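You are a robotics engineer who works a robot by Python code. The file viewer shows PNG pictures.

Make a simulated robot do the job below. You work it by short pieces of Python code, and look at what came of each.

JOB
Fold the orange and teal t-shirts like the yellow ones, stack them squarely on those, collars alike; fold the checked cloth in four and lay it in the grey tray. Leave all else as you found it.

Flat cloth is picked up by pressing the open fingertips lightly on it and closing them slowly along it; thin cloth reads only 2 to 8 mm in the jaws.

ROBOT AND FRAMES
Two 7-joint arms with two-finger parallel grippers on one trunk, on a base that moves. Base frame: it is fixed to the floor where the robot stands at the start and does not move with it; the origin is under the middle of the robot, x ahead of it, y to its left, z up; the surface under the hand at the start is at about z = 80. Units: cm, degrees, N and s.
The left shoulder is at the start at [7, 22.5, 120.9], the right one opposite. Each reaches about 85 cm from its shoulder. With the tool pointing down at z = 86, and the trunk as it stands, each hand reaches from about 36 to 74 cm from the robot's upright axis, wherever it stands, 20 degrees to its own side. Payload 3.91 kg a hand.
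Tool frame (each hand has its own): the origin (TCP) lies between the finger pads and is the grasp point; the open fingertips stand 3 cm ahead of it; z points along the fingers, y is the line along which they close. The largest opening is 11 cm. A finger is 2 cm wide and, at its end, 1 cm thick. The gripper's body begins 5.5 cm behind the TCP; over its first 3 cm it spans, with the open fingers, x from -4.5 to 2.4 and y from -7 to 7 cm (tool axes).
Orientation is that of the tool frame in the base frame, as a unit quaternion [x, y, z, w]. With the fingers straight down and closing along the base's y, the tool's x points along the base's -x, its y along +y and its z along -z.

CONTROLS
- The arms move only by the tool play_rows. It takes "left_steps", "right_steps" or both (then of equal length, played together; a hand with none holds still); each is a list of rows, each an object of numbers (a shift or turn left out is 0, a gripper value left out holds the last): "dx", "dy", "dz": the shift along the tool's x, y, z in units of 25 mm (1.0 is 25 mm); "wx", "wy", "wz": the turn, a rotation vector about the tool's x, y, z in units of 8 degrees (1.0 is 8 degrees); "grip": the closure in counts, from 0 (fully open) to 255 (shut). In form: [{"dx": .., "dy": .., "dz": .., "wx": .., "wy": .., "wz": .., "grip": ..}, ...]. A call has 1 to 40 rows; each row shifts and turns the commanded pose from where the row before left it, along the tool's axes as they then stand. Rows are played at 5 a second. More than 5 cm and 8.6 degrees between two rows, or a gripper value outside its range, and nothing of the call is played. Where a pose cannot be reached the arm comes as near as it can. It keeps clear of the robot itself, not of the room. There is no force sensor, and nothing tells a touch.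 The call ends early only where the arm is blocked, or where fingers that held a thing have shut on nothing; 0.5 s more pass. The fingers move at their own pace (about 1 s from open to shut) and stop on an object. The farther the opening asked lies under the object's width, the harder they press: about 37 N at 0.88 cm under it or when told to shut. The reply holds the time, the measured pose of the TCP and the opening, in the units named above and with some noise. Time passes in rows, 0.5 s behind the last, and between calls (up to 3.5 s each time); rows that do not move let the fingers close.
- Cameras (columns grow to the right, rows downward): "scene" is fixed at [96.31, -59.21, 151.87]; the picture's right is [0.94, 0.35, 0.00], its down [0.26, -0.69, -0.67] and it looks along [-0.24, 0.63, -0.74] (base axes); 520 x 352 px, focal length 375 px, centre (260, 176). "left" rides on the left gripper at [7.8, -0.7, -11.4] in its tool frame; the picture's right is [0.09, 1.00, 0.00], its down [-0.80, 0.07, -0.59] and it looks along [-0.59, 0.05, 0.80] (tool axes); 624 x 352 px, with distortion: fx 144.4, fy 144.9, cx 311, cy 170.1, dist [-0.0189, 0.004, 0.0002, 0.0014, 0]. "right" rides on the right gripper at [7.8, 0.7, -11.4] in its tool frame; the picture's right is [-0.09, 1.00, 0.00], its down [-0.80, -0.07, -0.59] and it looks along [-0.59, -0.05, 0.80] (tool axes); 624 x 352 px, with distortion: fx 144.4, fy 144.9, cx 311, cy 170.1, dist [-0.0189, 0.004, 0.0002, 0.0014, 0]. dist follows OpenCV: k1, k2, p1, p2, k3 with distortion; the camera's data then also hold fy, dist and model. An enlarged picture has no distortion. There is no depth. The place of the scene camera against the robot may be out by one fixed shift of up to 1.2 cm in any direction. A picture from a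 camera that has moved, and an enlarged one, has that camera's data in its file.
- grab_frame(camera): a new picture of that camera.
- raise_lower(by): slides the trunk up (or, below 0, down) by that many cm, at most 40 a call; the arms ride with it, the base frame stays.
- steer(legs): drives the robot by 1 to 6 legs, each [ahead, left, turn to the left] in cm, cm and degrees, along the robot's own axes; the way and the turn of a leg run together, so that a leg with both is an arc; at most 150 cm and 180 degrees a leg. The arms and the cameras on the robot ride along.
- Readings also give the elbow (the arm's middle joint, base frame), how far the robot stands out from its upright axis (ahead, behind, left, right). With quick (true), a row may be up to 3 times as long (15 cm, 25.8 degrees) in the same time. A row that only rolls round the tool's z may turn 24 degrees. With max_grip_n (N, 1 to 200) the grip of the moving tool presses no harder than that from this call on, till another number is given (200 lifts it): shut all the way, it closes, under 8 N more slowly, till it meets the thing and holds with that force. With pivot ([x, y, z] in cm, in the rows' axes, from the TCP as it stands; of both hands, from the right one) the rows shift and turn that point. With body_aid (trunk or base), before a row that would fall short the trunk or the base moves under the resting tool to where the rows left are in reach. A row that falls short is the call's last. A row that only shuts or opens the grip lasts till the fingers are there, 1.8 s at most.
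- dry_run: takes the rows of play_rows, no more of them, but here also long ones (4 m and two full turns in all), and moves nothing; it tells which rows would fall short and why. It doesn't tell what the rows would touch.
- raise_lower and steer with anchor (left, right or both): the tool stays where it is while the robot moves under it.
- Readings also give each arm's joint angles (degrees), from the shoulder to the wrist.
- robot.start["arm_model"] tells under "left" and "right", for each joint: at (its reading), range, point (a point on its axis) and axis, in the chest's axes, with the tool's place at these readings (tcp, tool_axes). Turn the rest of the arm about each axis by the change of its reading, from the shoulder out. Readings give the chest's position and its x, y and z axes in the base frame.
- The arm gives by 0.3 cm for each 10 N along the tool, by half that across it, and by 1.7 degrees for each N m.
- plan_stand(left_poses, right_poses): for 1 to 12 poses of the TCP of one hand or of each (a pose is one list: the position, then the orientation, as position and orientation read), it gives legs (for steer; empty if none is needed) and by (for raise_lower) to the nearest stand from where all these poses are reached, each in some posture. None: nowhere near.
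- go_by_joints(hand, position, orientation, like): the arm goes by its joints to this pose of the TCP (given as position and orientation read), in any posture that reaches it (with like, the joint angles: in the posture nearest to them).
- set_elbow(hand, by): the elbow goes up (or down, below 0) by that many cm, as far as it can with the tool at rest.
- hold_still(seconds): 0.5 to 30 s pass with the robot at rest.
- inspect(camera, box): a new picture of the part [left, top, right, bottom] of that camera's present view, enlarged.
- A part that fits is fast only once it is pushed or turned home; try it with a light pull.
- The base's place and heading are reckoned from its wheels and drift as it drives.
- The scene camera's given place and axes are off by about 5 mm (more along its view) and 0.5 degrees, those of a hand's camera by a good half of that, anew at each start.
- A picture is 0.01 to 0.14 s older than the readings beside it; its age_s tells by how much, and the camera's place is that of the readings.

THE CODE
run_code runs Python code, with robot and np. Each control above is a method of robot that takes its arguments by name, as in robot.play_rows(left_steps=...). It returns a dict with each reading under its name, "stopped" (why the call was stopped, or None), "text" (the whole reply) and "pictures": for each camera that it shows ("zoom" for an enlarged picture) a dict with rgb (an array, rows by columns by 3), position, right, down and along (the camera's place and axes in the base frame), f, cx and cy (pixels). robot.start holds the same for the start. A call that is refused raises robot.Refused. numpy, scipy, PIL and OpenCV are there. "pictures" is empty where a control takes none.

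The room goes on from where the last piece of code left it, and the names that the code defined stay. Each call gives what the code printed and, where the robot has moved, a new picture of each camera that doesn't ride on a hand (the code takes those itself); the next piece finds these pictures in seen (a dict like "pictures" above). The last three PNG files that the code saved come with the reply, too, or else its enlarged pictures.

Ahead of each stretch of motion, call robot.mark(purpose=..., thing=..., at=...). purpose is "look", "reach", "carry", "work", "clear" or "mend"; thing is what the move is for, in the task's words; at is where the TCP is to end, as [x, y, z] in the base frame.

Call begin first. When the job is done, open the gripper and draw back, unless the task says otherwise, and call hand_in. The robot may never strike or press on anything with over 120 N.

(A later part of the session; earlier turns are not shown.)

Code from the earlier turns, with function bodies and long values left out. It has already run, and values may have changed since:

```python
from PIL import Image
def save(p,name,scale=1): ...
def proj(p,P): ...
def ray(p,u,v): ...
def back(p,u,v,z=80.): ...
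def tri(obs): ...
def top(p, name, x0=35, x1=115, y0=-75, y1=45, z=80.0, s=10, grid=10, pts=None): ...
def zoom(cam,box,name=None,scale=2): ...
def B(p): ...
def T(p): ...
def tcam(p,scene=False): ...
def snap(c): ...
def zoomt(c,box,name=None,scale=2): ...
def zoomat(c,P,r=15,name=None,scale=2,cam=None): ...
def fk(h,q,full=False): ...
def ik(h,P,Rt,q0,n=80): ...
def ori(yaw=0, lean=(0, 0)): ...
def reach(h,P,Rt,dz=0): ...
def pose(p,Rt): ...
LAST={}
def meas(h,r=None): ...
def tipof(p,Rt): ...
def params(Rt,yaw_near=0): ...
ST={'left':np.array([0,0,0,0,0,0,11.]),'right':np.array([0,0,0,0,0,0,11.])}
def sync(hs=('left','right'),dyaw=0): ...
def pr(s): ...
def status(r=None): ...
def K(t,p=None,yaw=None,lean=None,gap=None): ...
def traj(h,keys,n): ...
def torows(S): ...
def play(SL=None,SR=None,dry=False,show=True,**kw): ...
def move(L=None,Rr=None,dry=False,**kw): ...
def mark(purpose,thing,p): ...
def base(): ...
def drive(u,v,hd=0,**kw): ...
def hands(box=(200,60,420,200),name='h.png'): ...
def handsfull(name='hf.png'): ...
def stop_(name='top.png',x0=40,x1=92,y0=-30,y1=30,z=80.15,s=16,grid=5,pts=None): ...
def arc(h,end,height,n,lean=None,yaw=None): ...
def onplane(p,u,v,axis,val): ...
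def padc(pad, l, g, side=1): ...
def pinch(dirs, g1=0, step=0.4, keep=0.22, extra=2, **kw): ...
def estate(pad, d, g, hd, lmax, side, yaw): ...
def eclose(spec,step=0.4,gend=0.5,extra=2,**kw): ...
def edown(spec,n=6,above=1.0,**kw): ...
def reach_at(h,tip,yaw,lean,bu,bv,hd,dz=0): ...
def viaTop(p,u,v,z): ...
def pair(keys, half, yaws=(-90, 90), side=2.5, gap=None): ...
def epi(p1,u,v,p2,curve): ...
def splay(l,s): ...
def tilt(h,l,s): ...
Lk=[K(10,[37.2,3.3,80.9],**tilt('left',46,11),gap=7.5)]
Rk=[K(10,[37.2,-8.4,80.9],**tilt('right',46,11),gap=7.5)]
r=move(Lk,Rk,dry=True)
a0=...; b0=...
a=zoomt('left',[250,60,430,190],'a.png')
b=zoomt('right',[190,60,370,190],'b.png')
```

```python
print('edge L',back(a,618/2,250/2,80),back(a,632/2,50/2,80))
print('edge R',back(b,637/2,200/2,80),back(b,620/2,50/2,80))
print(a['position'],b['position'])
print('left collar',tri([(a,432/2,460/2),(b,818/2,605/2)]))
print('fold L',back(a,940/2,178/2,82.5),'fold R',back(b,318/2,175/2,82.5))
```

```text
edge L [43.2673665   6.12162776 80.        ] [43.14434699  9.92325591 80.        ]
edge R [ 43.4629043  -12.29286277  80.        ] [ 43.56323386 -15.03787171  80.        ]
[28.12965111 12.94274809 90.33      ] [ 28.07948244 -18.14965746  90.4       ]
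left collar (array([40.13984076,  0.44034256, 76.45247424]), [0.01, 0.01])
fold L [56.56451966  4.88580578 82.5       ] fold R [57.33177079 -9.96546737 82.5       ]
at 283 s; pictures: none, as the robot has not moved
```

```python
print(a0['position'],b0['position'])
save(a0,'a0.png',2); save(b0,'b0.png',2)
s=zoomt('scene',[60,110,220,220],'s.png')
print(proj(snap('scene'),np.array([[40,0,80.],[58,-10,82]])))
```

```text
[35.41724126  6.86142999 99.39      ] [ 33.94291226 -22.00190235  99.48      ]
[[160.85064694 132.24940419]
 [211.93339166 158.87368203]]
at 283 s; pictures: a0.png, b0.png, s.png
```

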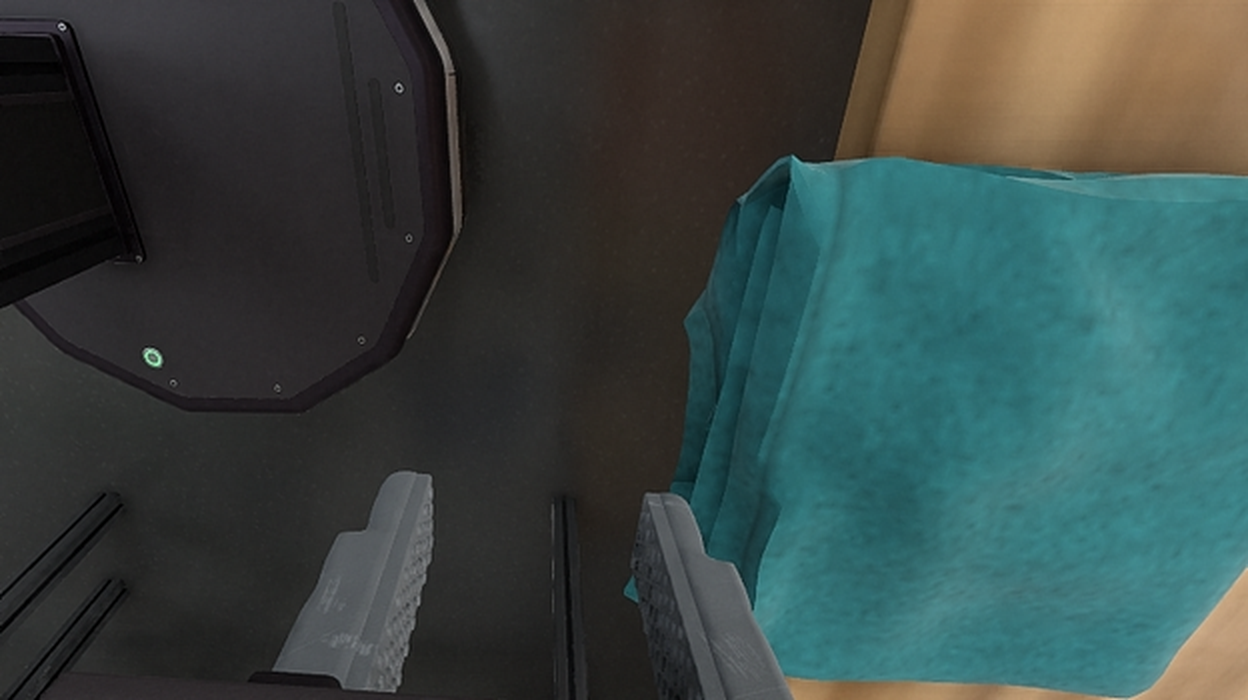

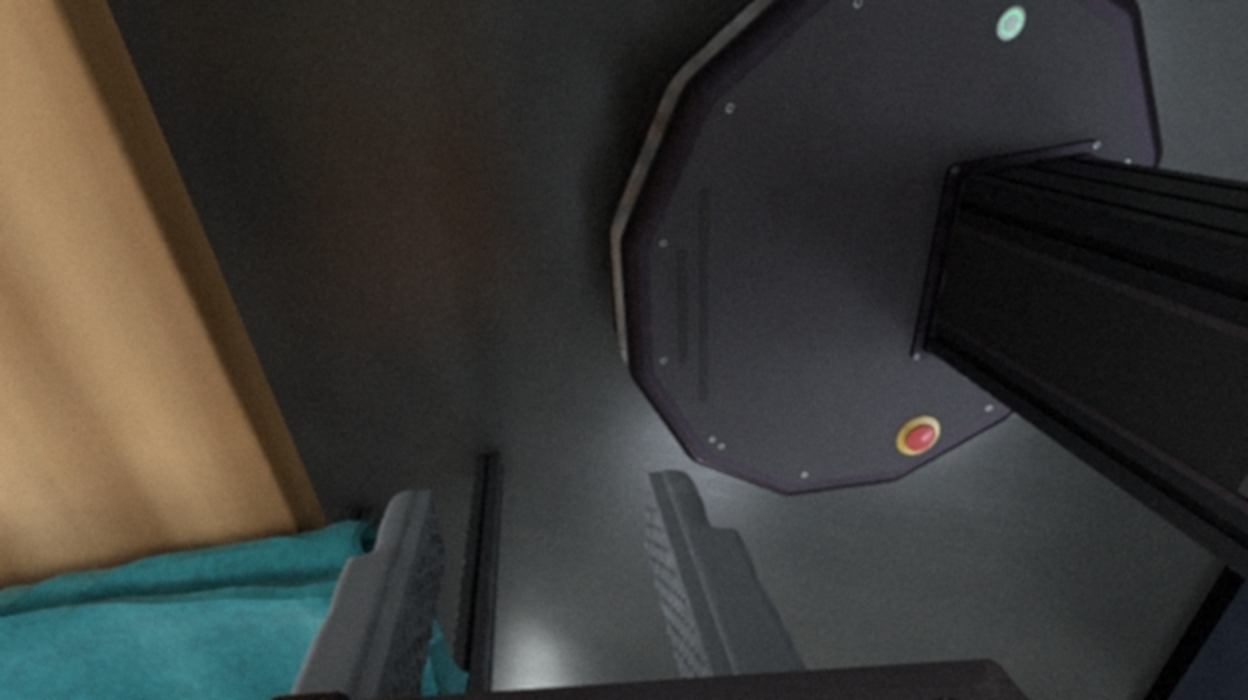

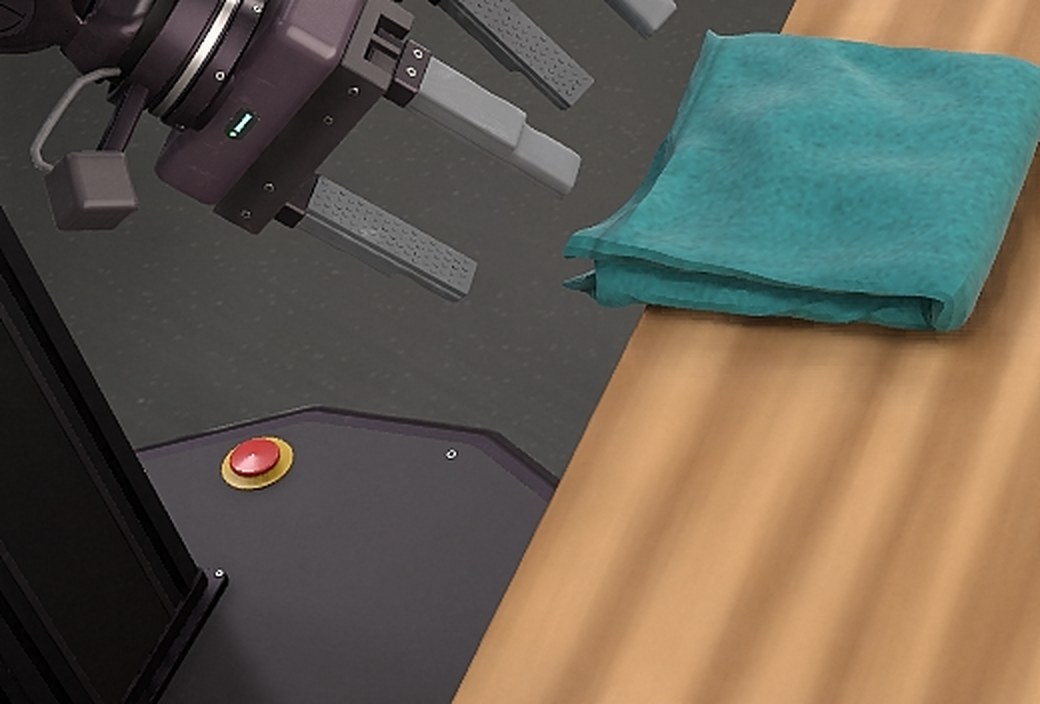

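```python
print('L collar',tri([(a,432/2,460/2),(a0,685/2,322/2)]), tri([(a,432/2,460/2),(a0,685/2,322/2),(b,818/2,605/2)]))
print('L shoulder',tri([(a,487/2,362/2),(a0,738/2,203/2)]))
print('L hem',tri([(a,608/2,343/2),(a0,793/2,156/2)]))
print('R collar',tri([(b,808/2,393/2),(a0,626/2,595/2)]),tri([(b,808/2,393/2),(s,563/2,285/2)]))
print('R hem',tri([(b,657/2,408/2),(s,572/2,232/2)]))
print('R sh',tri([(b,700/2,297/2),(s,597/2,300/2)]))
a2=zoomt('left',[250,100,430,230],'a.png'); b2=zoomt('right',[190,100,370,230],'b.png')
```

```text
L collar (array([40.38353234,  0.30002296, 76.23888421]), [0.07, 0.07]) (array([40.24207979,  0.43183591, 76.43358986]), [0.07, 0.15, 0.1])
L shoulder (array([40.79133634,  3.94718487, 78.23395743]), [0.17, 0.17])
L hem (array([40.97534049,  5.36162293, 81.57826242]), [0.12, 0.12])
R collar (array([39.19562822, -9.07973223, 78.86213771]), [0.2, 0.2]) (array([38.88315291, -8.95331397, 79.11620542]), [0.25, 0.25])
R hem (array([40.16836734, -9.15042397, 82.46749993]), [0.37, 0.37])
R sh (array([ 41.2968492 , -10.65318794,  80.2439227 ]), [0.28, 0.28])
at 283 s; pictures: a.png, b.png
```

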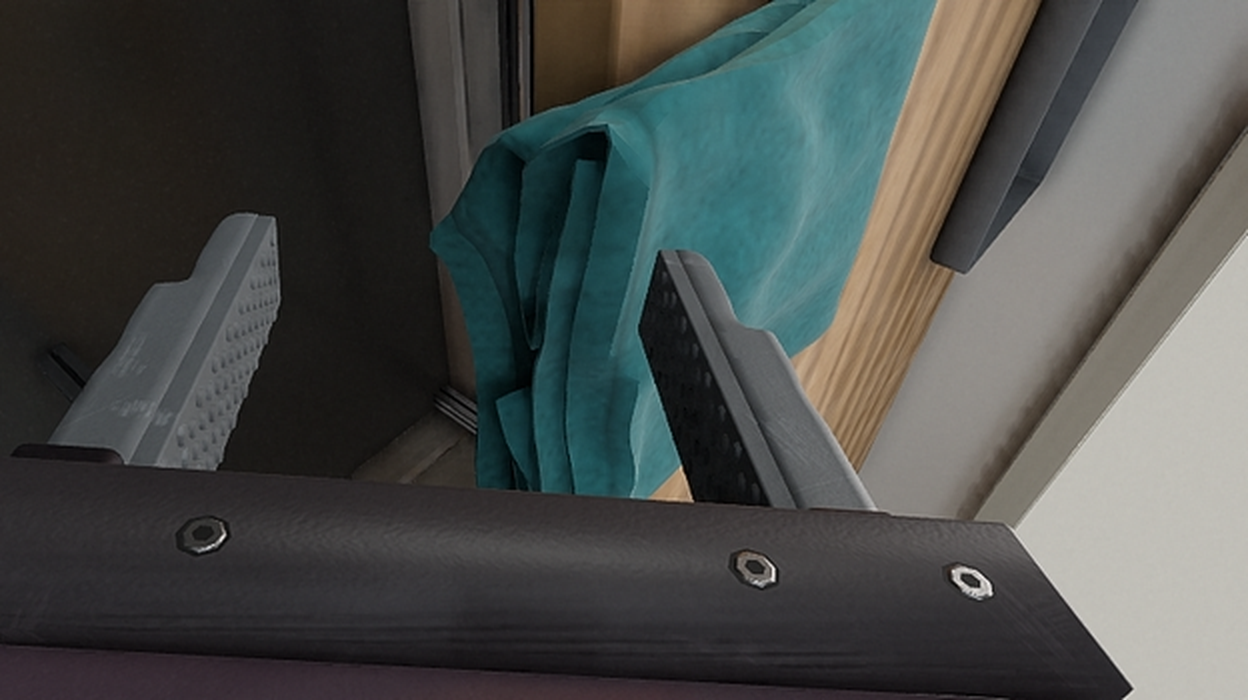

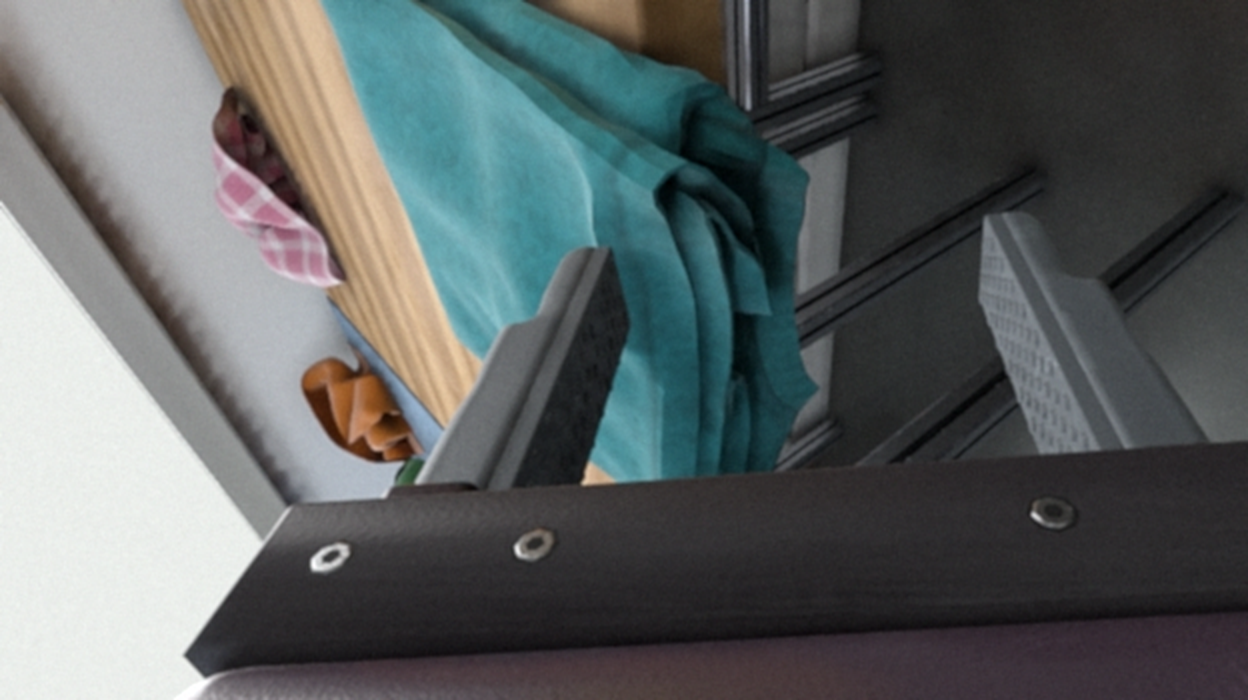

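```python
print('face bottom',[np.round(a['position']+ray(a,537/2,y/2)*(43.25-a['position'][0])/ray(a,537/2,y/2)[0],2) for y in(100,250)])
print(robot.start['arm_model']['left'])
for bu in(-8,-14,-20):
  for dz in (0,-10):
    for l in(70,80):
      for s in(5,10):
        o=[]
        for h,v in(('left',3.2),('right',-8.4)):
            t=tilt(h,l,s); o.append(reach_at(h,(42.5,v,80.5),t['yaw'],t['lean'],bu,-1.2,1.2,dz))
        print(bu,dz,l,s,o[0],o[1])
```

```text
face bottom [array([43.25,  8.8 , 77.53]), array([43.25,  5.59, 77.6 ])]
{'at': [127.56, 53.18, -129.72, 106.86, -75.76, 17.93, 138.44], 'range': [[-66.0, 170.0], [-23.0, 147.0], [-147.0, 147.0], [2.0, 144.0], [-84.0, 84.0], [-115.0, 115.0], [-172.0, 172.0]], 'point': [[6.47, 15.39, 0.06], [6.47, 22.39, 0.07], [10.73, 29.59, 3.38], [22.43, 45.48, 10.86], [43.89, 27.56, 4.96], [45.67, 29.11, -2.16], [45.72, 29.12, -7.66]], 'axis': [[0.0, -1.0, -0.0009], [-0.6131, -0.0007, 0.79], [-0.4735, -0.8002, -0.3681], [0.0673, 0.3838, -0.9209], [-0.7078, -0.6322, -0.3152], [-0.665, 0.7468, -0.0044], [-0.0087, -0.0019, 1.0]], 'slides': [False, False, False, False, False, False, False], 'tcp': [45.84, 29.14, -21.16], 'tool_axes': [[-1.0, -0.0022, -0.0087], [-0.0022, 1.0, 0.0019], [0.0087, 0.0019, -1.0]]}
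-8 0 70 5 (array([  68.,   14., -145.,   97.,   78.,  -73.,  -26.]), np.float64(0.02)) (array([  86.,    1., -145.,  103.,  -64.,  -84.,  119.]), np.float64(0.07))
-8 0 70 10 (array([  70.,   18., -145.,   99.,   72.,  -66.,  -22.]), np.float64(0.01)) (array([  59.,   32., -133.,  103.,   73.,  -54.,  -35.]), np.float64(0.0))
-8 0 80 5 (array([  39.,   23., -114.,   89.,   82.,  -41.,  -52.]), np.float64(0.02)) (array([  36.,   30., -111.,   93.,   82.,  -37.,  -53.]), np.float64(0.01))
-8 0 80 10 (array([  49.,   23., -127.,   91.,   82.,  -45.,  -44.]), np.float64(0.01)) (array([  46.,   31., -124.,   94.,   82.,  -40.,  -45.]), np.float64(0.02))
-8 -10 70 5 (array([  96.,   19., -142.,  120.,   18.,  -84.,   28.]), np.float64(0.01)) (array([ 102.,   22., -145.,  124.,   -4.,  -84.,   52.]), np.float64(0.02))
-8 -10 70 10 (array([  85.,   22., -145.,  117.,   71.,  -73.,  -25.]), np.float64(0.02)) (array([  82.,   30., -145.,  120.,   79.,  -67.,  -36.]), np.float64(0.02))
-8 -10 80 5 (array([  78.,   15., -120.,  110.,  -80., -102.,  106.]), np.float64(0.01)) (array([ 35.,  36., -99., 114.,  82., -39., -71.]), np.float64(0.02))
-8 -10 80 10 (array([  50.,   32., -116.,  111.,   82.,  -45.,  -61.]), np.float64(0.01)) (array([  50.,   39., -116.,  115.,   82.,  -43.,  -60.]), np.float64(0.02))
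-14 0 70 5 (array([  76.,   17., -141.,   94.,   42.,  -69.,    6.]), np.float64(0.0)) (array([  67.,   28., -134.,   96.,   56.,  -62.,  -15.]), np.float64(0.01))
-14 0 70 10 (array([  72.,   22., -137.,   94.,   47.,  -60.,   -5.]), np.float64(0.01)) (array([  62.,   34., -126.,   97.,   53.,  -52.,  -21.]), np.float64(0.0))
-14 0 80 5 (array([  63.,   13., -141.,   81.,   74.,  -64.,  -21.]), np.float64(0.02)) (array([  54.,   25., -127.,   85.,   76.,  -51.,  -33.]), np.float64(0.0))
-14 0 80 10 (array([  60.,   19., -134.,   84.,   70.,  -52.,  -24.]), np.float64(0.0)) (array([  51.,   30., -121.,   88.,   69.,  -42.,  -33.]), np.float64(0.0))
-14 -10 70 5 (array([  91.,   25., -134.,  111.,   14.,  -74.,   23.]), np.float64(0.01)) (array([  88.,   33., -137.,  114.,   39.,  -71.,   -0.]), np.float64(0.01))
-14 -10 70 10 (array([  90.,   28., -136.,  112.,   28.,  -67.,    9.]), np.float64(0.02)) (array([  78.,   40., -128.,  114.,   44.,  -61.,  -16.]), np.float64(0.01))
-14 -10 80 5 (array([  80.,   14., -145.,  100.,   80.,  -74.,  -28.]), np.float64(0.01)) (array([  69.,   29., -131.,  104.,   82.,  -60.,  -43.]), np.float64(0.02))
-14 -10 80 10 (array([  79.,   21., -141.,  103.,   73.,  -64.,  -26.]), np.float64(0.02)) (array([  64.,   37., -124.,  107.,   70.,  -50.,  -40.]), np.float64(0.01))
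-20 0 70 5 (array([  73.,   19., -131.,   85.,   28.,  -61.,   11.]), np.float64(0.03)) (array([  66.,   29., -123.,   88.,   38.,  -56.,   -5.]), np.float64(0.01))
-20 0 70 10 (array([  71.,   22., -129.,   85.,   32.,  -53.,    4.]), np.float64(0.0)) (array([  63.,   33., -118.,   89.,   38.,  -47.,  -11.]), np.float64(0.0))
-20 0 80 5 (array([  65.,   14., -134.,   75.,   54.,  -59.,   -7.]), np.float64(0.0)) (array([  57.,   25., -122.,   78.,   60.,  -49.,  -20.]), np.float64(0.01))
-20 0 80 10 (array([  62.,   19., -130.,   76.,   54.,  -49.,  -11.]), np.float64(0.0)) (array([  54.,   29., -117.,   80.,   56.,  -40.,  -22.]), np.float64(0.0))
-20 -10 70 5 (array([  87.,   26., -126.,  101.,    7.,  -65.,   23.]), np.float64(0.0)) (array([  80.,   37., -121.,  105.,   22.,  -62.,    3.]), np.float64(0.02))
-20 -10 70 10 (array([  86.,   29., -127.,  102.,   15.,  -59.,   13.]), np.float64(0.01)) (array([  76.,   41., -117.,  105.,   25.,  -55.,   -5.]), np.float64(0.02))
-20 -10 80 5 (array([  84.,   19., -138.,   95.,   46.,  -68.,    0.]), np.float64(0.01)) (array([  72.,   31., -126.,   97.,   58.,  -59.,  -22.]), np.float64(0.01))
-20 -10 80 10 (array([  79.,   25., -133.,   96.,   49.,  -58.,   -9.]), np.float64(0.01)) (array([  67.,   37., -118.,   99.,   53.,  -49.,  -25.]), np.float64(0.01))
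at 283 s; pictures: none, as the robot has not moved
```

```python
p=snap('scene'); save(p,'s.png',2)
print(LAST['r']['text'])
handsfull('hf.png')
q=zoomt('scene',[0,0,200,135],'s2.png')
```

```text
t: 283.5
left_position: [33.7, 10.36, 82.99]
left_orientation: [0.65, 0.652, 0.277, 0.276]
left_finger_gap: 7.53
left_joint angles: [89.1, -3.8, -133.3, 124.2, -84.3, -64.8, 131.9]
left_elbow: [32.7, 25.8, 118.8]
right_position: [36.14, -1.89, 82.97]
right_orientation: [0.764, -0.514, 0.217, -0.325]
right_finger_gap: 7.57
right_joint angles: [80.4, 23.3, -126.8, 130.4, -69.6, -78.3, 98.5]
right_elbow: [41.7, -25.4, 114.8]
left joints allow a turn about the tool's z of: [40.0, -50.0]
right joints allow a turn about the tool's z of: [150.0, -30.0]
trunk travel left (down, up): [-70.2, 23.8]
robot x, y, heading: [1.17, -0.95, 12.4]
stands out: [44.0, 26.0, 29.0, 40.0]
chest position: [1.26, -0.74, 120.64]
chest axes: [[0.9765, 0.2154, -0.0033], [-0.2154, 0.9765, 0.0011], [0.0034, -0.0003, 1.0]]
at 283 s; pictures: s.png, hf.png, s2.png
```

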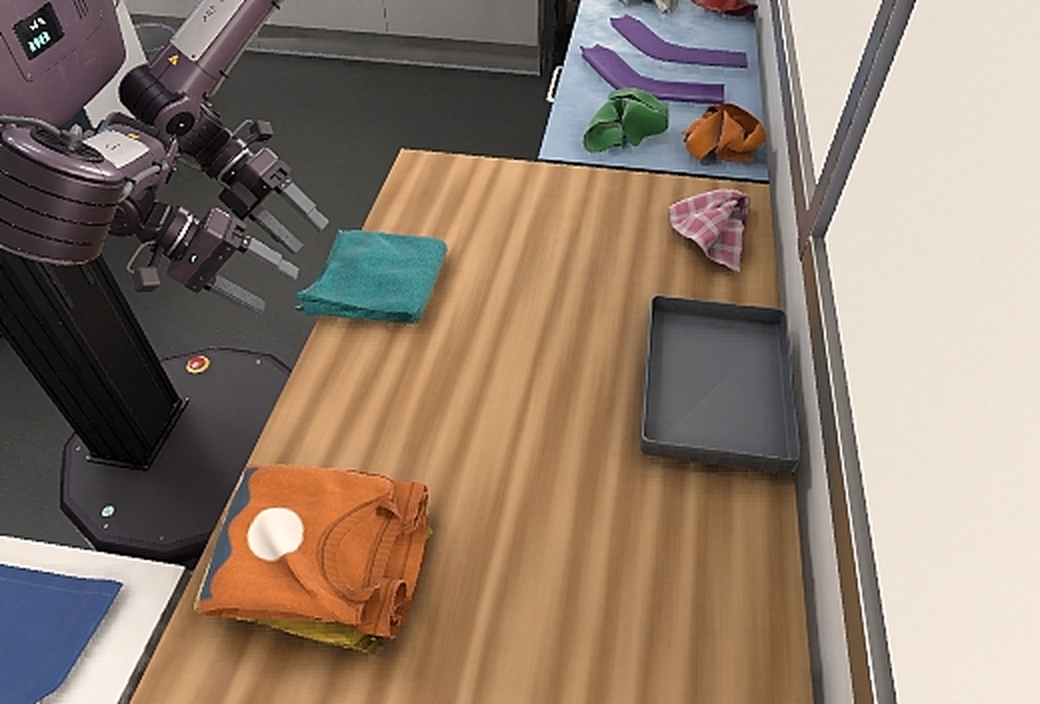

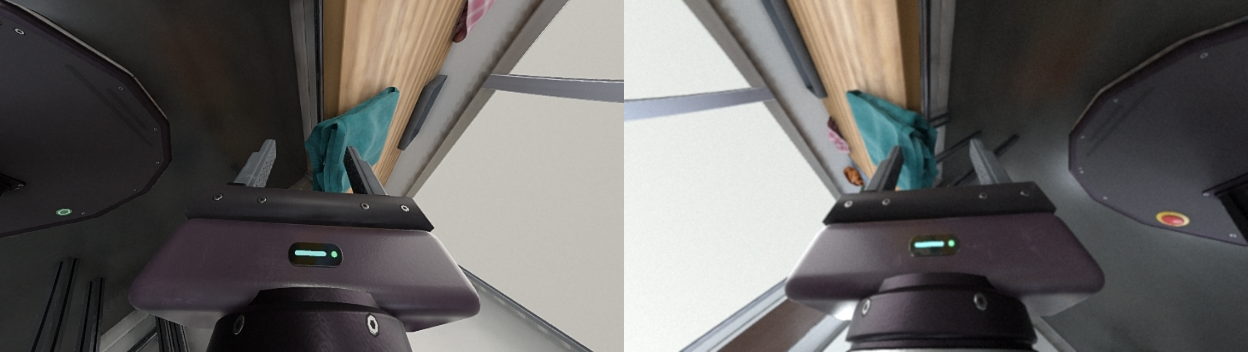

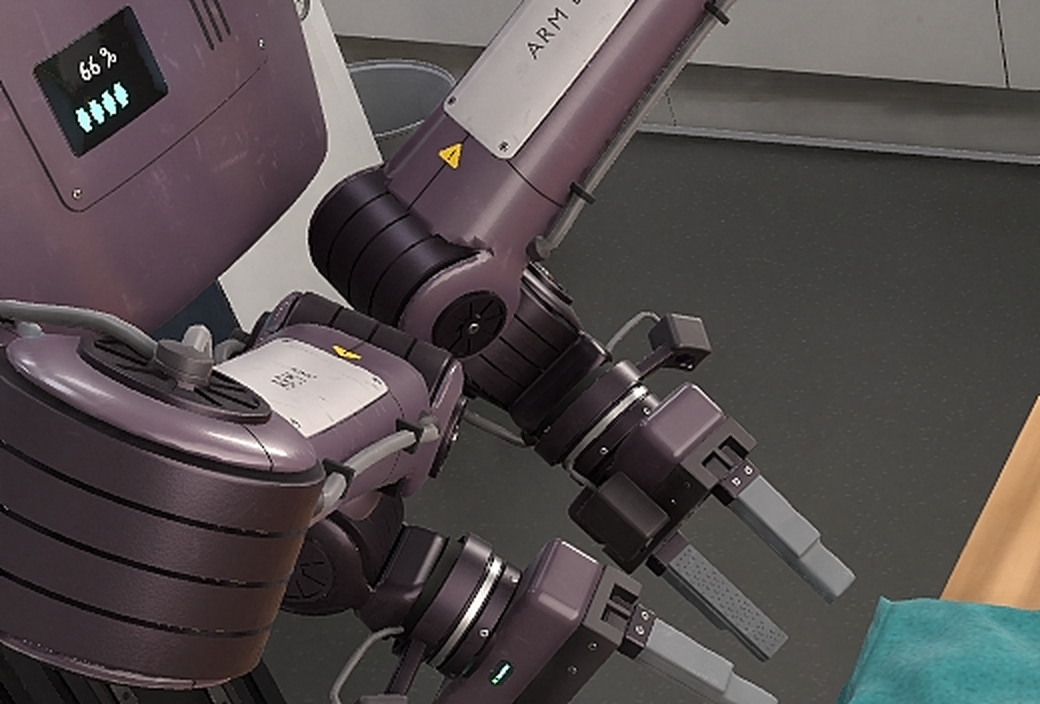

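```python
im=top(p,None,-80,60,-70,90,0,5,20)
l=snap('left'); r_=snap('right')
im2=top(l,None,-80,60,-70,90,0,5,20); im3=top(r_,None,-80,60,-70,90,0,5,20)
im.save('f1.png'); Image.fromarray(np.hstack([np.array(im2),np.array(im3)])).save('f2.png')
import os; print(sorted(os.listdir('.'))[:80])
```

```text
['.link', '.mark', '.new', '.shown', 'a.png', 'a0.png', 'b.png', 'b0.png', 'c.png', 'f1.png', 'f2.png', 'h.png', 'hf.png', 'left.png', 'now.json', 'pics', 'printed.txt', 'right.png', 's.png', 's2.png', 'scene.png', 'top.png', 'zy.png', 'zy2.png']
at 283 s; pictures: f1.png, f2.png
```

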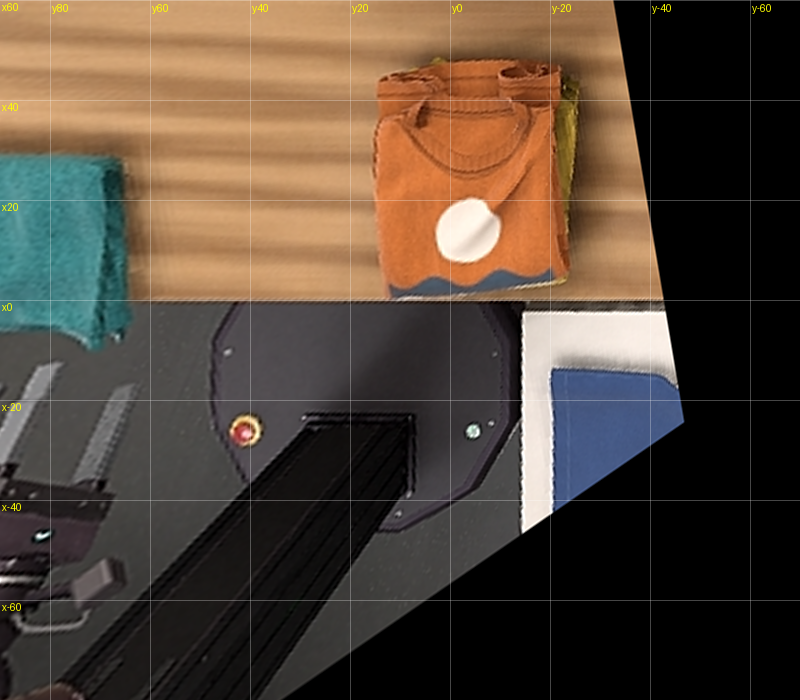

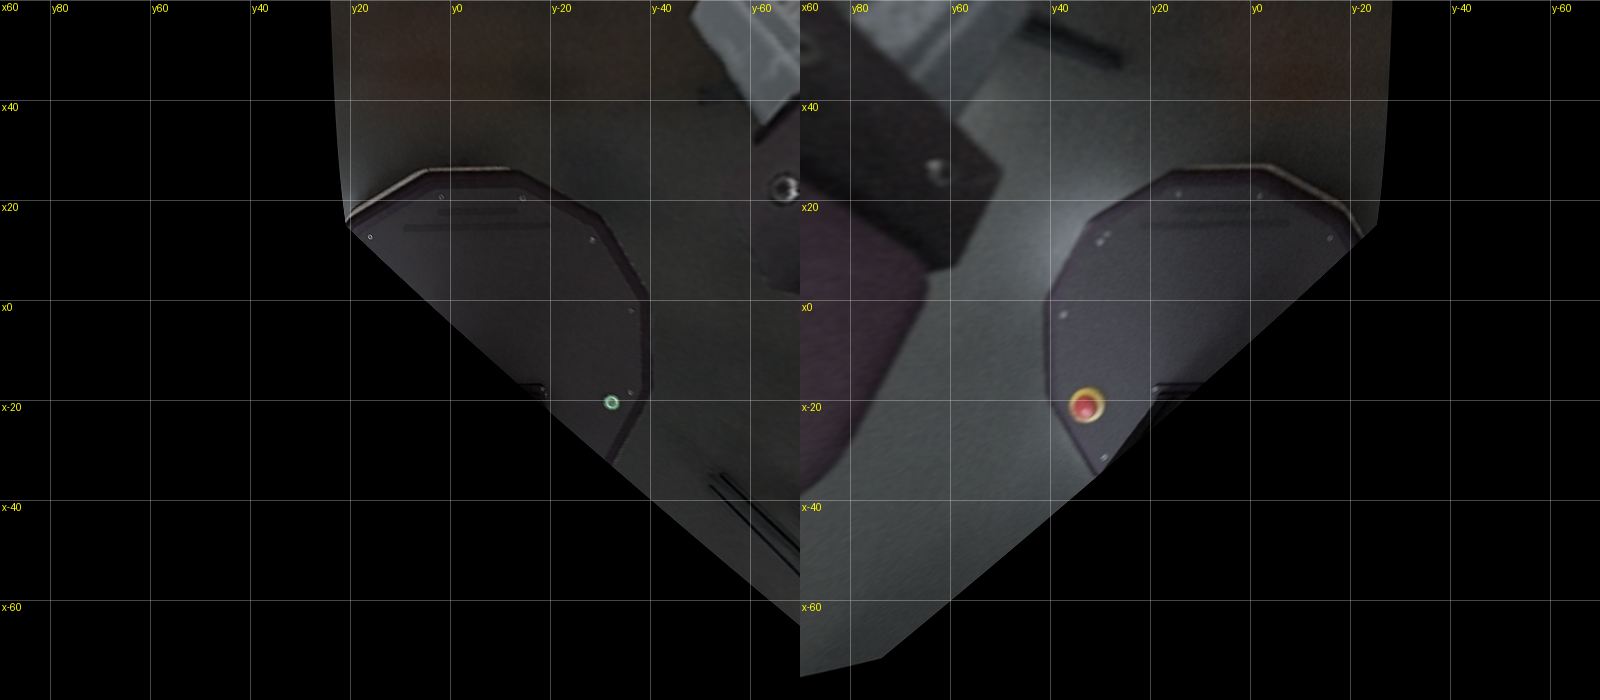

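```python
mark('reach','teal t-shirt',(37.2,-2.6,80.9))
r=drive(-15,-1.5,1.2,anchor='both')
tl=tilt('left',76,7); tr=tilt('right',76,7)
r=move([K(10,(38.5,3.2,80.6),gap=8.6,**tl)],[K(10,(38.5,-8.5,80.8),gap=8.0,**tr)],dry=True)
```

```text
t 287.2 stopped None base [-15.21, -4.78, 12.2] chest z 120.59
  left tip [37.04  3.27 80.9 ] ang [-100.8  -45.2    8.7] gap 7.53 | cmd [  37.04    3.27   80.9  -100.85  -45.19    8.72    7.5 ] q [106.8, 3.2, -146.2, 109.1, -28.2, -45.2, 83.2]
  right tip [37.24 -8.32 80.87] ang [101.  -45.1  -9. ] gap 7.57 | cmd [ 37.24  -8.32  80.87 101.04 -45.07  -9.01   7.5 ] q [105.5, 15.3, -147.0, 113.0, -22.6, -48.5, 71.8]
(array([-15.84876811,  -1.73466116]), 1.0)
left rows 10 max step 0.23 max turn 3.02
right rows 10 max step 0.19 max turn 3.03
every row is in reach
at 287 s; pictures: scene
```

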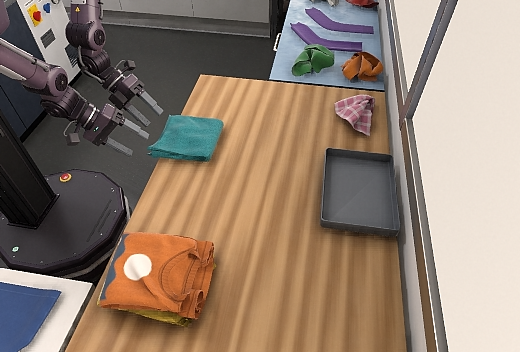

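```python
mark('reach','teal t-shirt',(38.5,-2.6,80.6))
r=move([K(8,(38.5,3.2,80.6),gap=8.6,**tl)],[K(8,(38.5,-8.5,80.8),gap=8.0,**tr)])
a1,b1=a,b
a=zoomt('left',[230,70,410,200],'a.png'); b=zoomt('right',[210,70,390,200],'b.png')
```

```text
t 292.0 stopped None base [-15.19, -4.77, 12.2] chest z 120.61
  left tip [38.62  3.24 80.63] ang [-97.  -75.2   9.4] gap 8.62 | cmd [ 38.5    3.2   80.6  -97.   -75.43   9.26   8.6 ] q [37.3, 27.8, -102.5, 92.8, 66.3, -39.4, -49.8]
  right tip [38.53 -8.6  80.84] ang [ 97.1 -75.6  -9.5] gap 7.88 | cmd [ 38.5   -8.5   80.8   97.   -75.43  -9.26   8.  ] q [68.0, 19.4, -147.7, 93.6, 83.7, -64.3, -27.2]
at 292 s; pictures: scene, a.png, b.png
```

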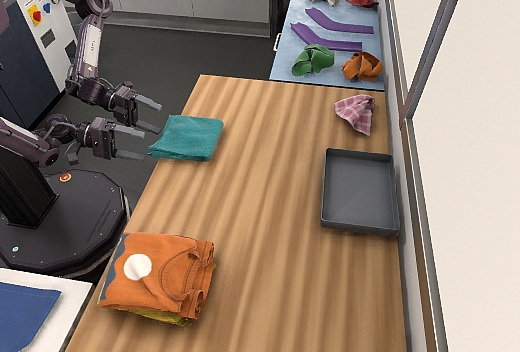

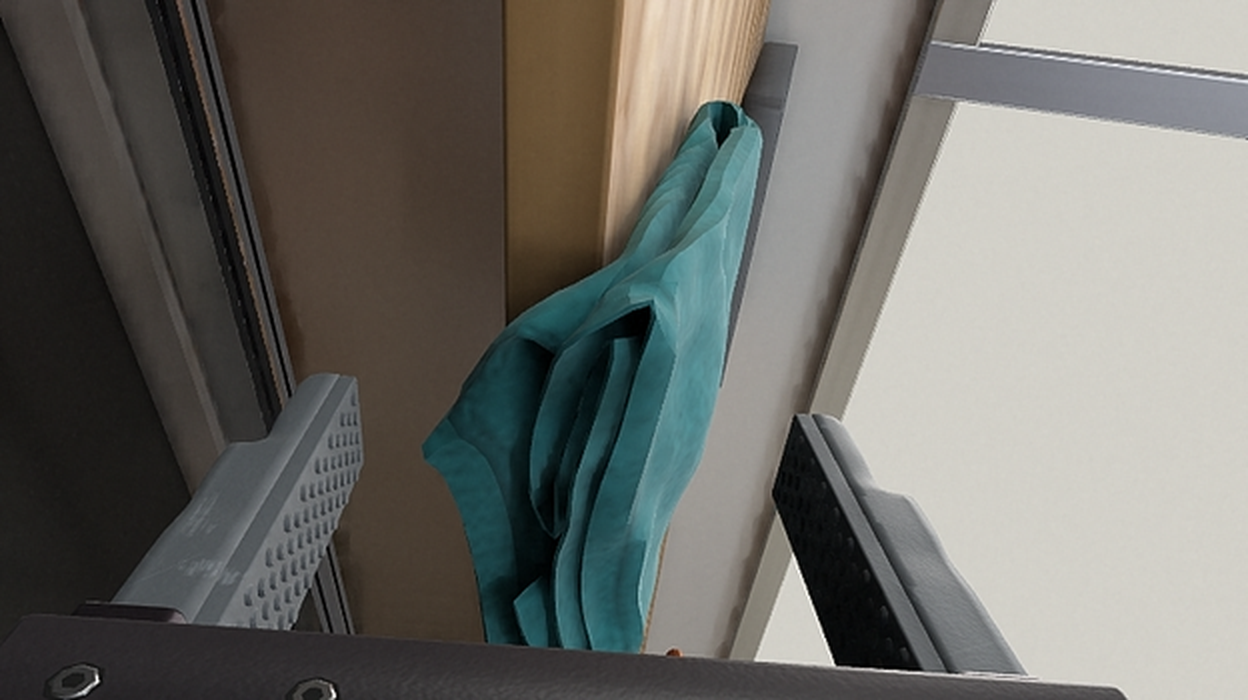

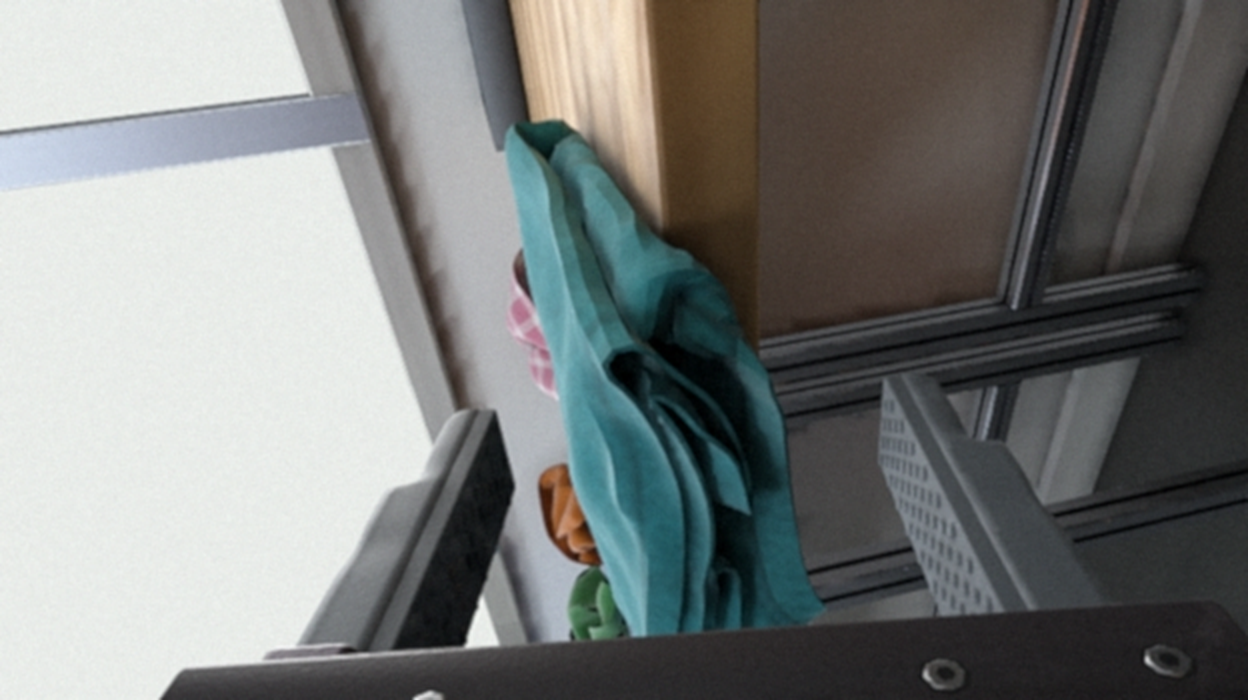

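```python
print('bottom L',back(a,505/2,100/2,77.56),back(a,507/2,300/2,77.56),'R',back(b,758/2,100/2,77.56),back(b,758/2,300/2,77.56))
print('top L',back(a,612/2,100/2,79.9),back(a,600/2,250/2,79.9),'R',back(b,655/2,100/2,79.9),back(b,664/2,220/2,79.9))
print('L collar',tri([(a,423/2,450/2),(b,824/2,609/2)]))
print('pt',tri([(a,514/2,602/2),(b,749/2,512/2)]))
for n_,(x,y),v in(('L hem',(652,302),5.4),('L sh',(507,328),3.95)):
    print(n_,onplane(a,x/2,y/2,1,v))
for n_,(x,y),v in(('R hem',(605,362),-9.2),('R collar',(765,365),-9.0)):
    print(n_,onplane(b,x/2,y/2,1,v))
s=zoomt('scene',[120,90,240,175],'s.png')
for h,c in(('left',a),('right',b)):
    p_,Rt=meas(h); g=LAST['r'][h+'_finger_gap']
    print(h,[np.round(p_+3*Rt[:,2]+sg*g/2*Rt[:,1]+sx*Rt[:,0],2) for sg in(-1,1) for sx in(-1,1)])
```

```text
bottom L [43.06287481  8.20669755 77.56      ] [43.15512797  3.64175282 77.56      ] R [ 43.93053626 -13.24116614  77.56      ] [43.84948541 -8.48935771 77.56      ]
top L [42.92098608  8.51603916 79.9       ] [42.939282    5.39940283 79.9       ] R [ 44.01006595 -13.49817762  79.9       ] [ 44.04650524 -10.88386545  79.9       ]
L collar (array([40.37320171,  0.59180127, 76.33062208]), [0.12, 0.12])
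pt (array([40.27485207, -4.30662241, 78.83792706]), [0.12, 0.12])
L hem [40.79780911  5.4        81.52969395]
L sh [41.23098586  3.95       78.20139477]
R hem [40.86767922 -9.2        82.13822159]
R collar [39.84358936 -9.         78.71546412]
left [array([37.44,  2.37, 76.46]), array([37.69,  4.35, 76.45]), array([39.54,  2.12, 84.81]), array([39.79,  4.11, 84.81])]
right [array([39.34, -7.49, 84.66]), array([39.58, -9.48, 84.66]), array([37.47, -7.72, 77.01]), array([37.72, -9.7 , 77.01])]
at 292 s; pictures: s.png
```

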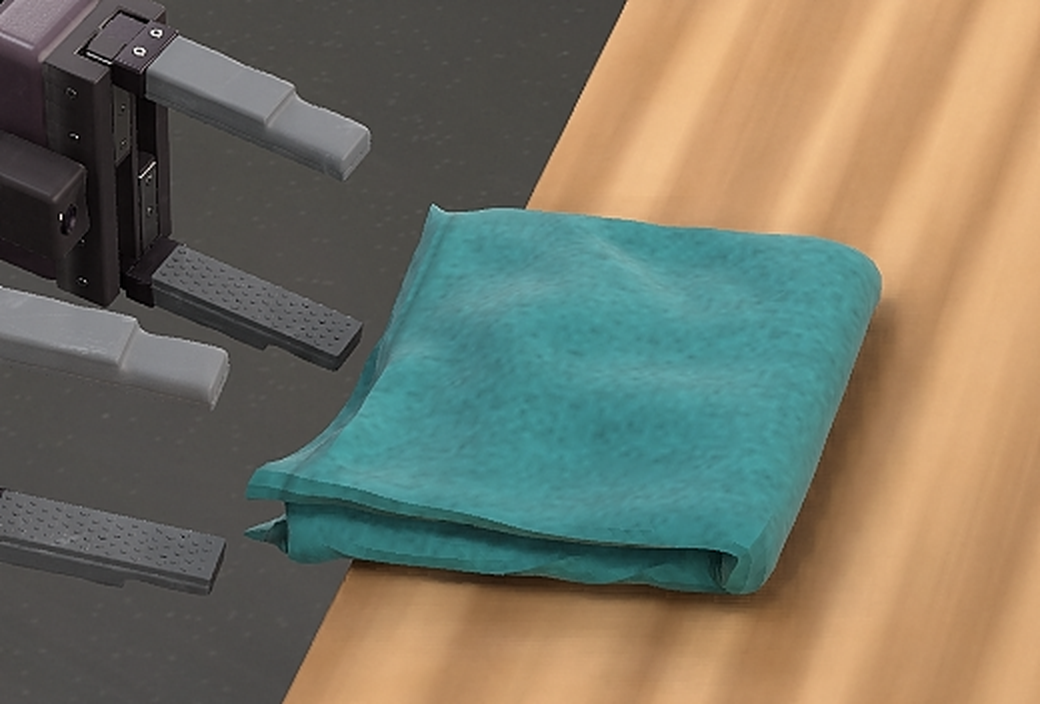

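```python
def lo(u,v,z,g): return (u+g/2*0.24,v,z+g/2*0.97)
mark('reach','teal t-shirt',(42.9,-2.7,80.6))
KL=[K(5,lo(42.5,3.2,75.9,8.4),gap=8.4),K(8,lo(41.9,3.2,77.9,6.0),gap=5.6),K(10,lo(42.0,3.2,79.0,4.6),gap=4.2),K(13,lo(42.8,3.2,80.1,2.9),gap=2.6),K(18,lo(42.8,3.2,80.15,1.0),gap=0.6),K(21,lo(42.8,3.2,80.15,1.0),gap=0)]
KR=[K(5,lo(42.6,-8.55,77.0,7.6),gap=7.6),K(8,lo(42.5,-8.55,78.2,5.8),gap=5.4),K(10,lo(42.6,-8.55,79.2,4.5),gap=4.1),K(13,lo(42.9,-8.55,80.1,2.9),gap=2.6),K(18,lo(42.9,-8.55,80.15,1.0),gap=0.6),K(21,lo(42.9,-8.55,80.15,1.0),gap=0)]
r=move(KL,KR,dry=True)
if 'every row' in r['text']:
    r=move(KL,KR)
    a=zoomt('left',[230,70,410,200],'a.png'); b=zoomt('right',[210,70,390,200],'b.png'); s=zoomt('scene',[120,90,240,175],'s.png')
```

```text
left rows 21 max step 1.49 max turn 0.0
right rows 21 max step 1.48 max turn 0.0
every row is in reach
t 298.0 stopped None base [-15.19, -4.77, 12.2] chest z 120.58
  left tip [43.01  3.17 80.73] ang [-97.  -75.5   9.1] gap 0.62 | cmd [ 42.92   3.2   80.64 -97.   -75.43   9.26   0.  ] q [39.8, 26.5, -98.8, 87.3, 57.6, -39.4, -43.5]
  right tip [43.04 -8.66 80.75] ang [ 96.9 -75.6  -9. ] gap 0.62 | cmd [ 43.02  -8.55  80.64  97.   -75.43  -9.26   0.  ] q [57.5, 29.8, -123.8, 90.3, 64.4, -50.7, -28.0]
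at 298 s; pictures: scene, a.png, b.png, s.png
```

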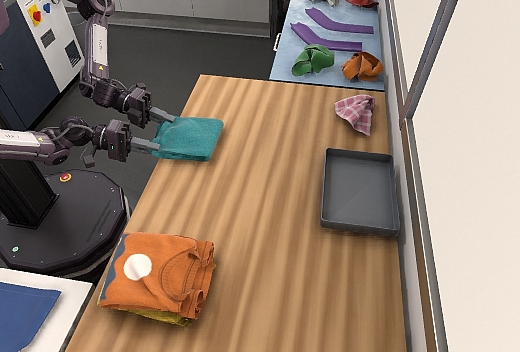

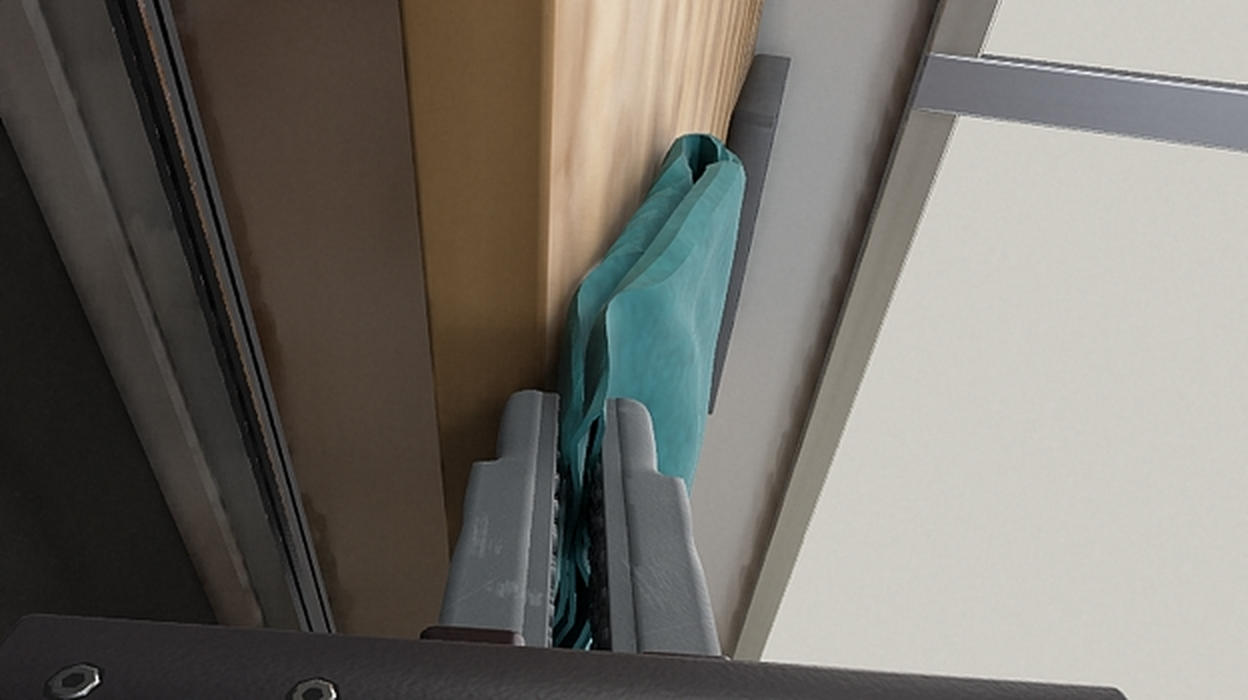

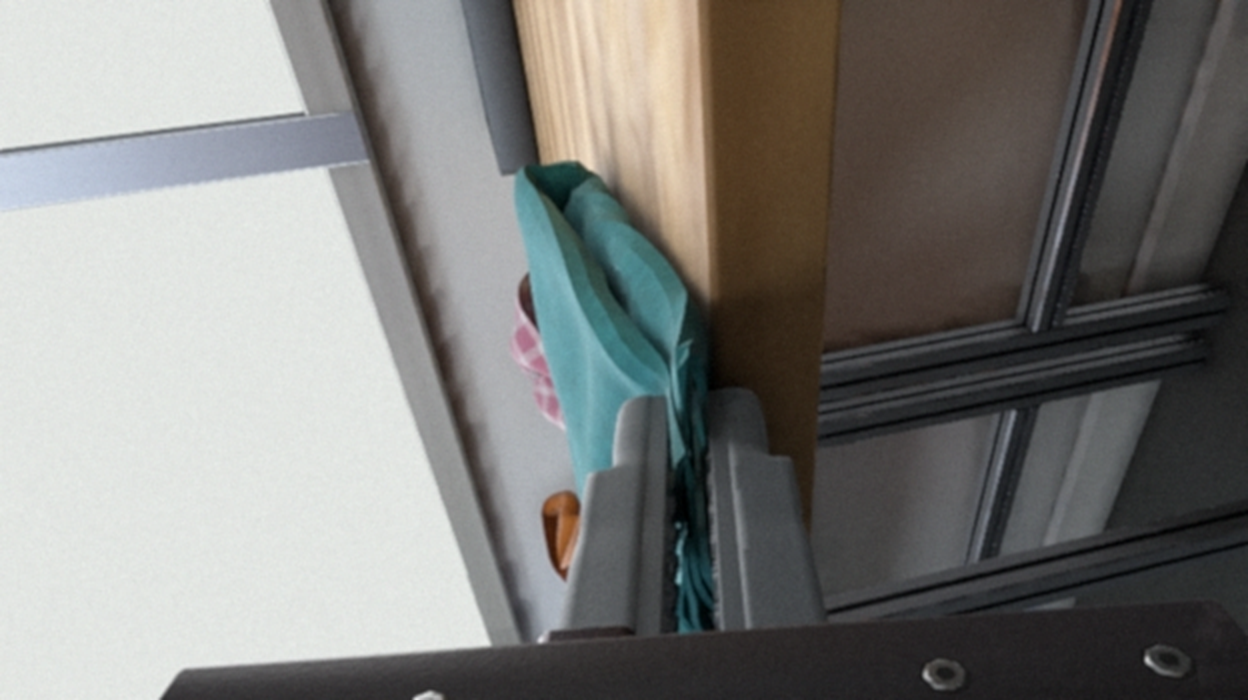

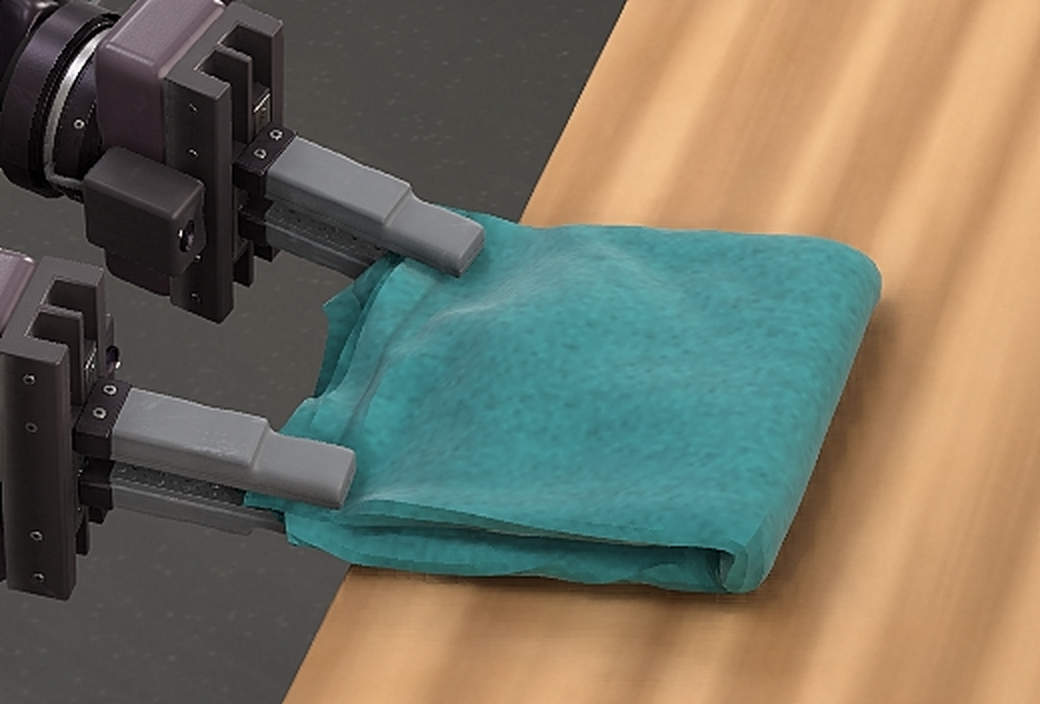

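```python
def side_(h,l,s): # lean toward the robot l, outward lean s
    return dict(yaw=(-90 if h=='left' else 90),lean=(-l,(s if h=='left' else -s)))
KL=[K(5,(43.6,3.2,86.5),**tilt('left',64,7)),K(11,(42.5,2.6,96),**tilt('left',40,7)),K(16,(38,0.5,103.5),yaw=-92,lean=(-18,3.5)),K(22,(30,-3.1,107),**side_('left',0,2.5))]
KR=[K(5,(43.7,-8.6,86.5),**tilt('right',64,7)),K(11,(42.55,-9.2,96),**tilt('right',40,7)),K(16,(38,-11.35,103.5),yaw=92,lean=(-18,-3.5)),K(22,(30,-15.0,107),**side_('right',0,2.5))]
r=move(KL,KR,dry=True)
if 'every row' in r['text']:
    mark('carry','teal t-shirt',(30,-9,107))
    r=move(KL,KR)
    a,b=hands((200,60,420,200),'h.png'); s=zoomt('scene',[40,20,240,175],'s.png')
```

```text
left rows 22 max step 1.99 max turn 4.48
right rows 22 max step 1.99 max turn 4.48
left hand would fall short: row 15, 16, 17, 18, 19, 20, 21, 22 (row 15: joint 6 at its end (1 is at the shoulder); short by 0.6 cm and 1.0 degrees; another posture of the arm reaches the last pose; with body_aid the robot looks for a place from which the rows are in reach)
at 298 s; pictures: scene
```

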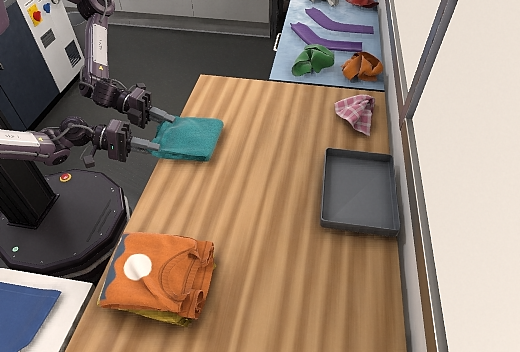

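```python
print(LAST['r']['left_elbow'],LAST['r']['right_elbow'])
def lift(keys):
    KL=[];KR=[]
    for t,u,v,z,l,s in keys:
        KL.append(K(t,(u,v+5.93,z),yaw=-90-s*l/76,lean=(-l,s))); KR.append(K(t,(u,v-5.93,z),yaw=90+s*l/76,lean=(-l,-s)))
    return KL,KR
for keys in ([(5,43.3,-2.7,86.5,66,8),(11,39,-3.3,95,45,6),(16,33,-5,99,22,4),(22,28,-7,101,0,2.5)],
             [(5,43.3,-2.7,86.5,66,8),(11,39,-2.7,96,50,6),(16,31,-2.7,102,28,4),(22,24,-2.7,105,0,2.5)],
             [(5,43.3,-2.7,84.5,56,8),(11,41,-2.7,90,30,6),(16,36,-2.7,98,12,4),(22,30,-2.7,105,0,2.5)],
             [(5,43.3,-2.7,84.5,56,8),(11,38,-2.7,88,30,6),(16,33,-2.7,92,12,4),(22,30,-2.7,95,0,2.5)]):
    r=move(*lift(keys),dry=True)
```

```text
[1.8, 34.4, 99.1] [21.4, -33.0, 105.2]
left rows 22 max step 1.85 max turn 4.65
right rows 22 max step 1.85 max turn 4.65
left hand would fall short: row 16, 17, 18, 19, 20, 21, 22 (row 16: joint 6 at its end (1 is at the shoulder); short by 0.6 cm and 2.0 degrees; another posture of the arm reaches the last pose; with body_aid the robot looks for a place from which the rows are in reach)
left rows 22 max step 2.16 max turn 4.68
right rows 22 max step 2.16 max turn 4.68
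left hand would fall short: row 16, 17, 18, 19, 20, 21, 22 (row 16: joint 6 at its end (1 is at the shoulder); short by 1.0 cm and 3.0 degrees; another posture of the arm reaches the last pose; with body_aid the robot looks for a place from which the rows are in reach)
right hand would fall short: row 16, 17, 18, 19, 20, 21, 22 (row 16: joint 6 at its end (1 is at the shoulder); short by 1.2 cm and 3.0 degrees; another posture of the arm reaches the last pose; with body_aid the robot looks for a place from which the rows are in reach)
left rows 22 max step 2.05 max turn 4.4
right rows 22 max step 2.05 max turn 4.4
every row is in reach
left rows 22 max step 1.31 max turn 4.4
right rows 22 max step 1.31 max turn 4.4
every row is in reach
at 298 s; pictures: scene
```

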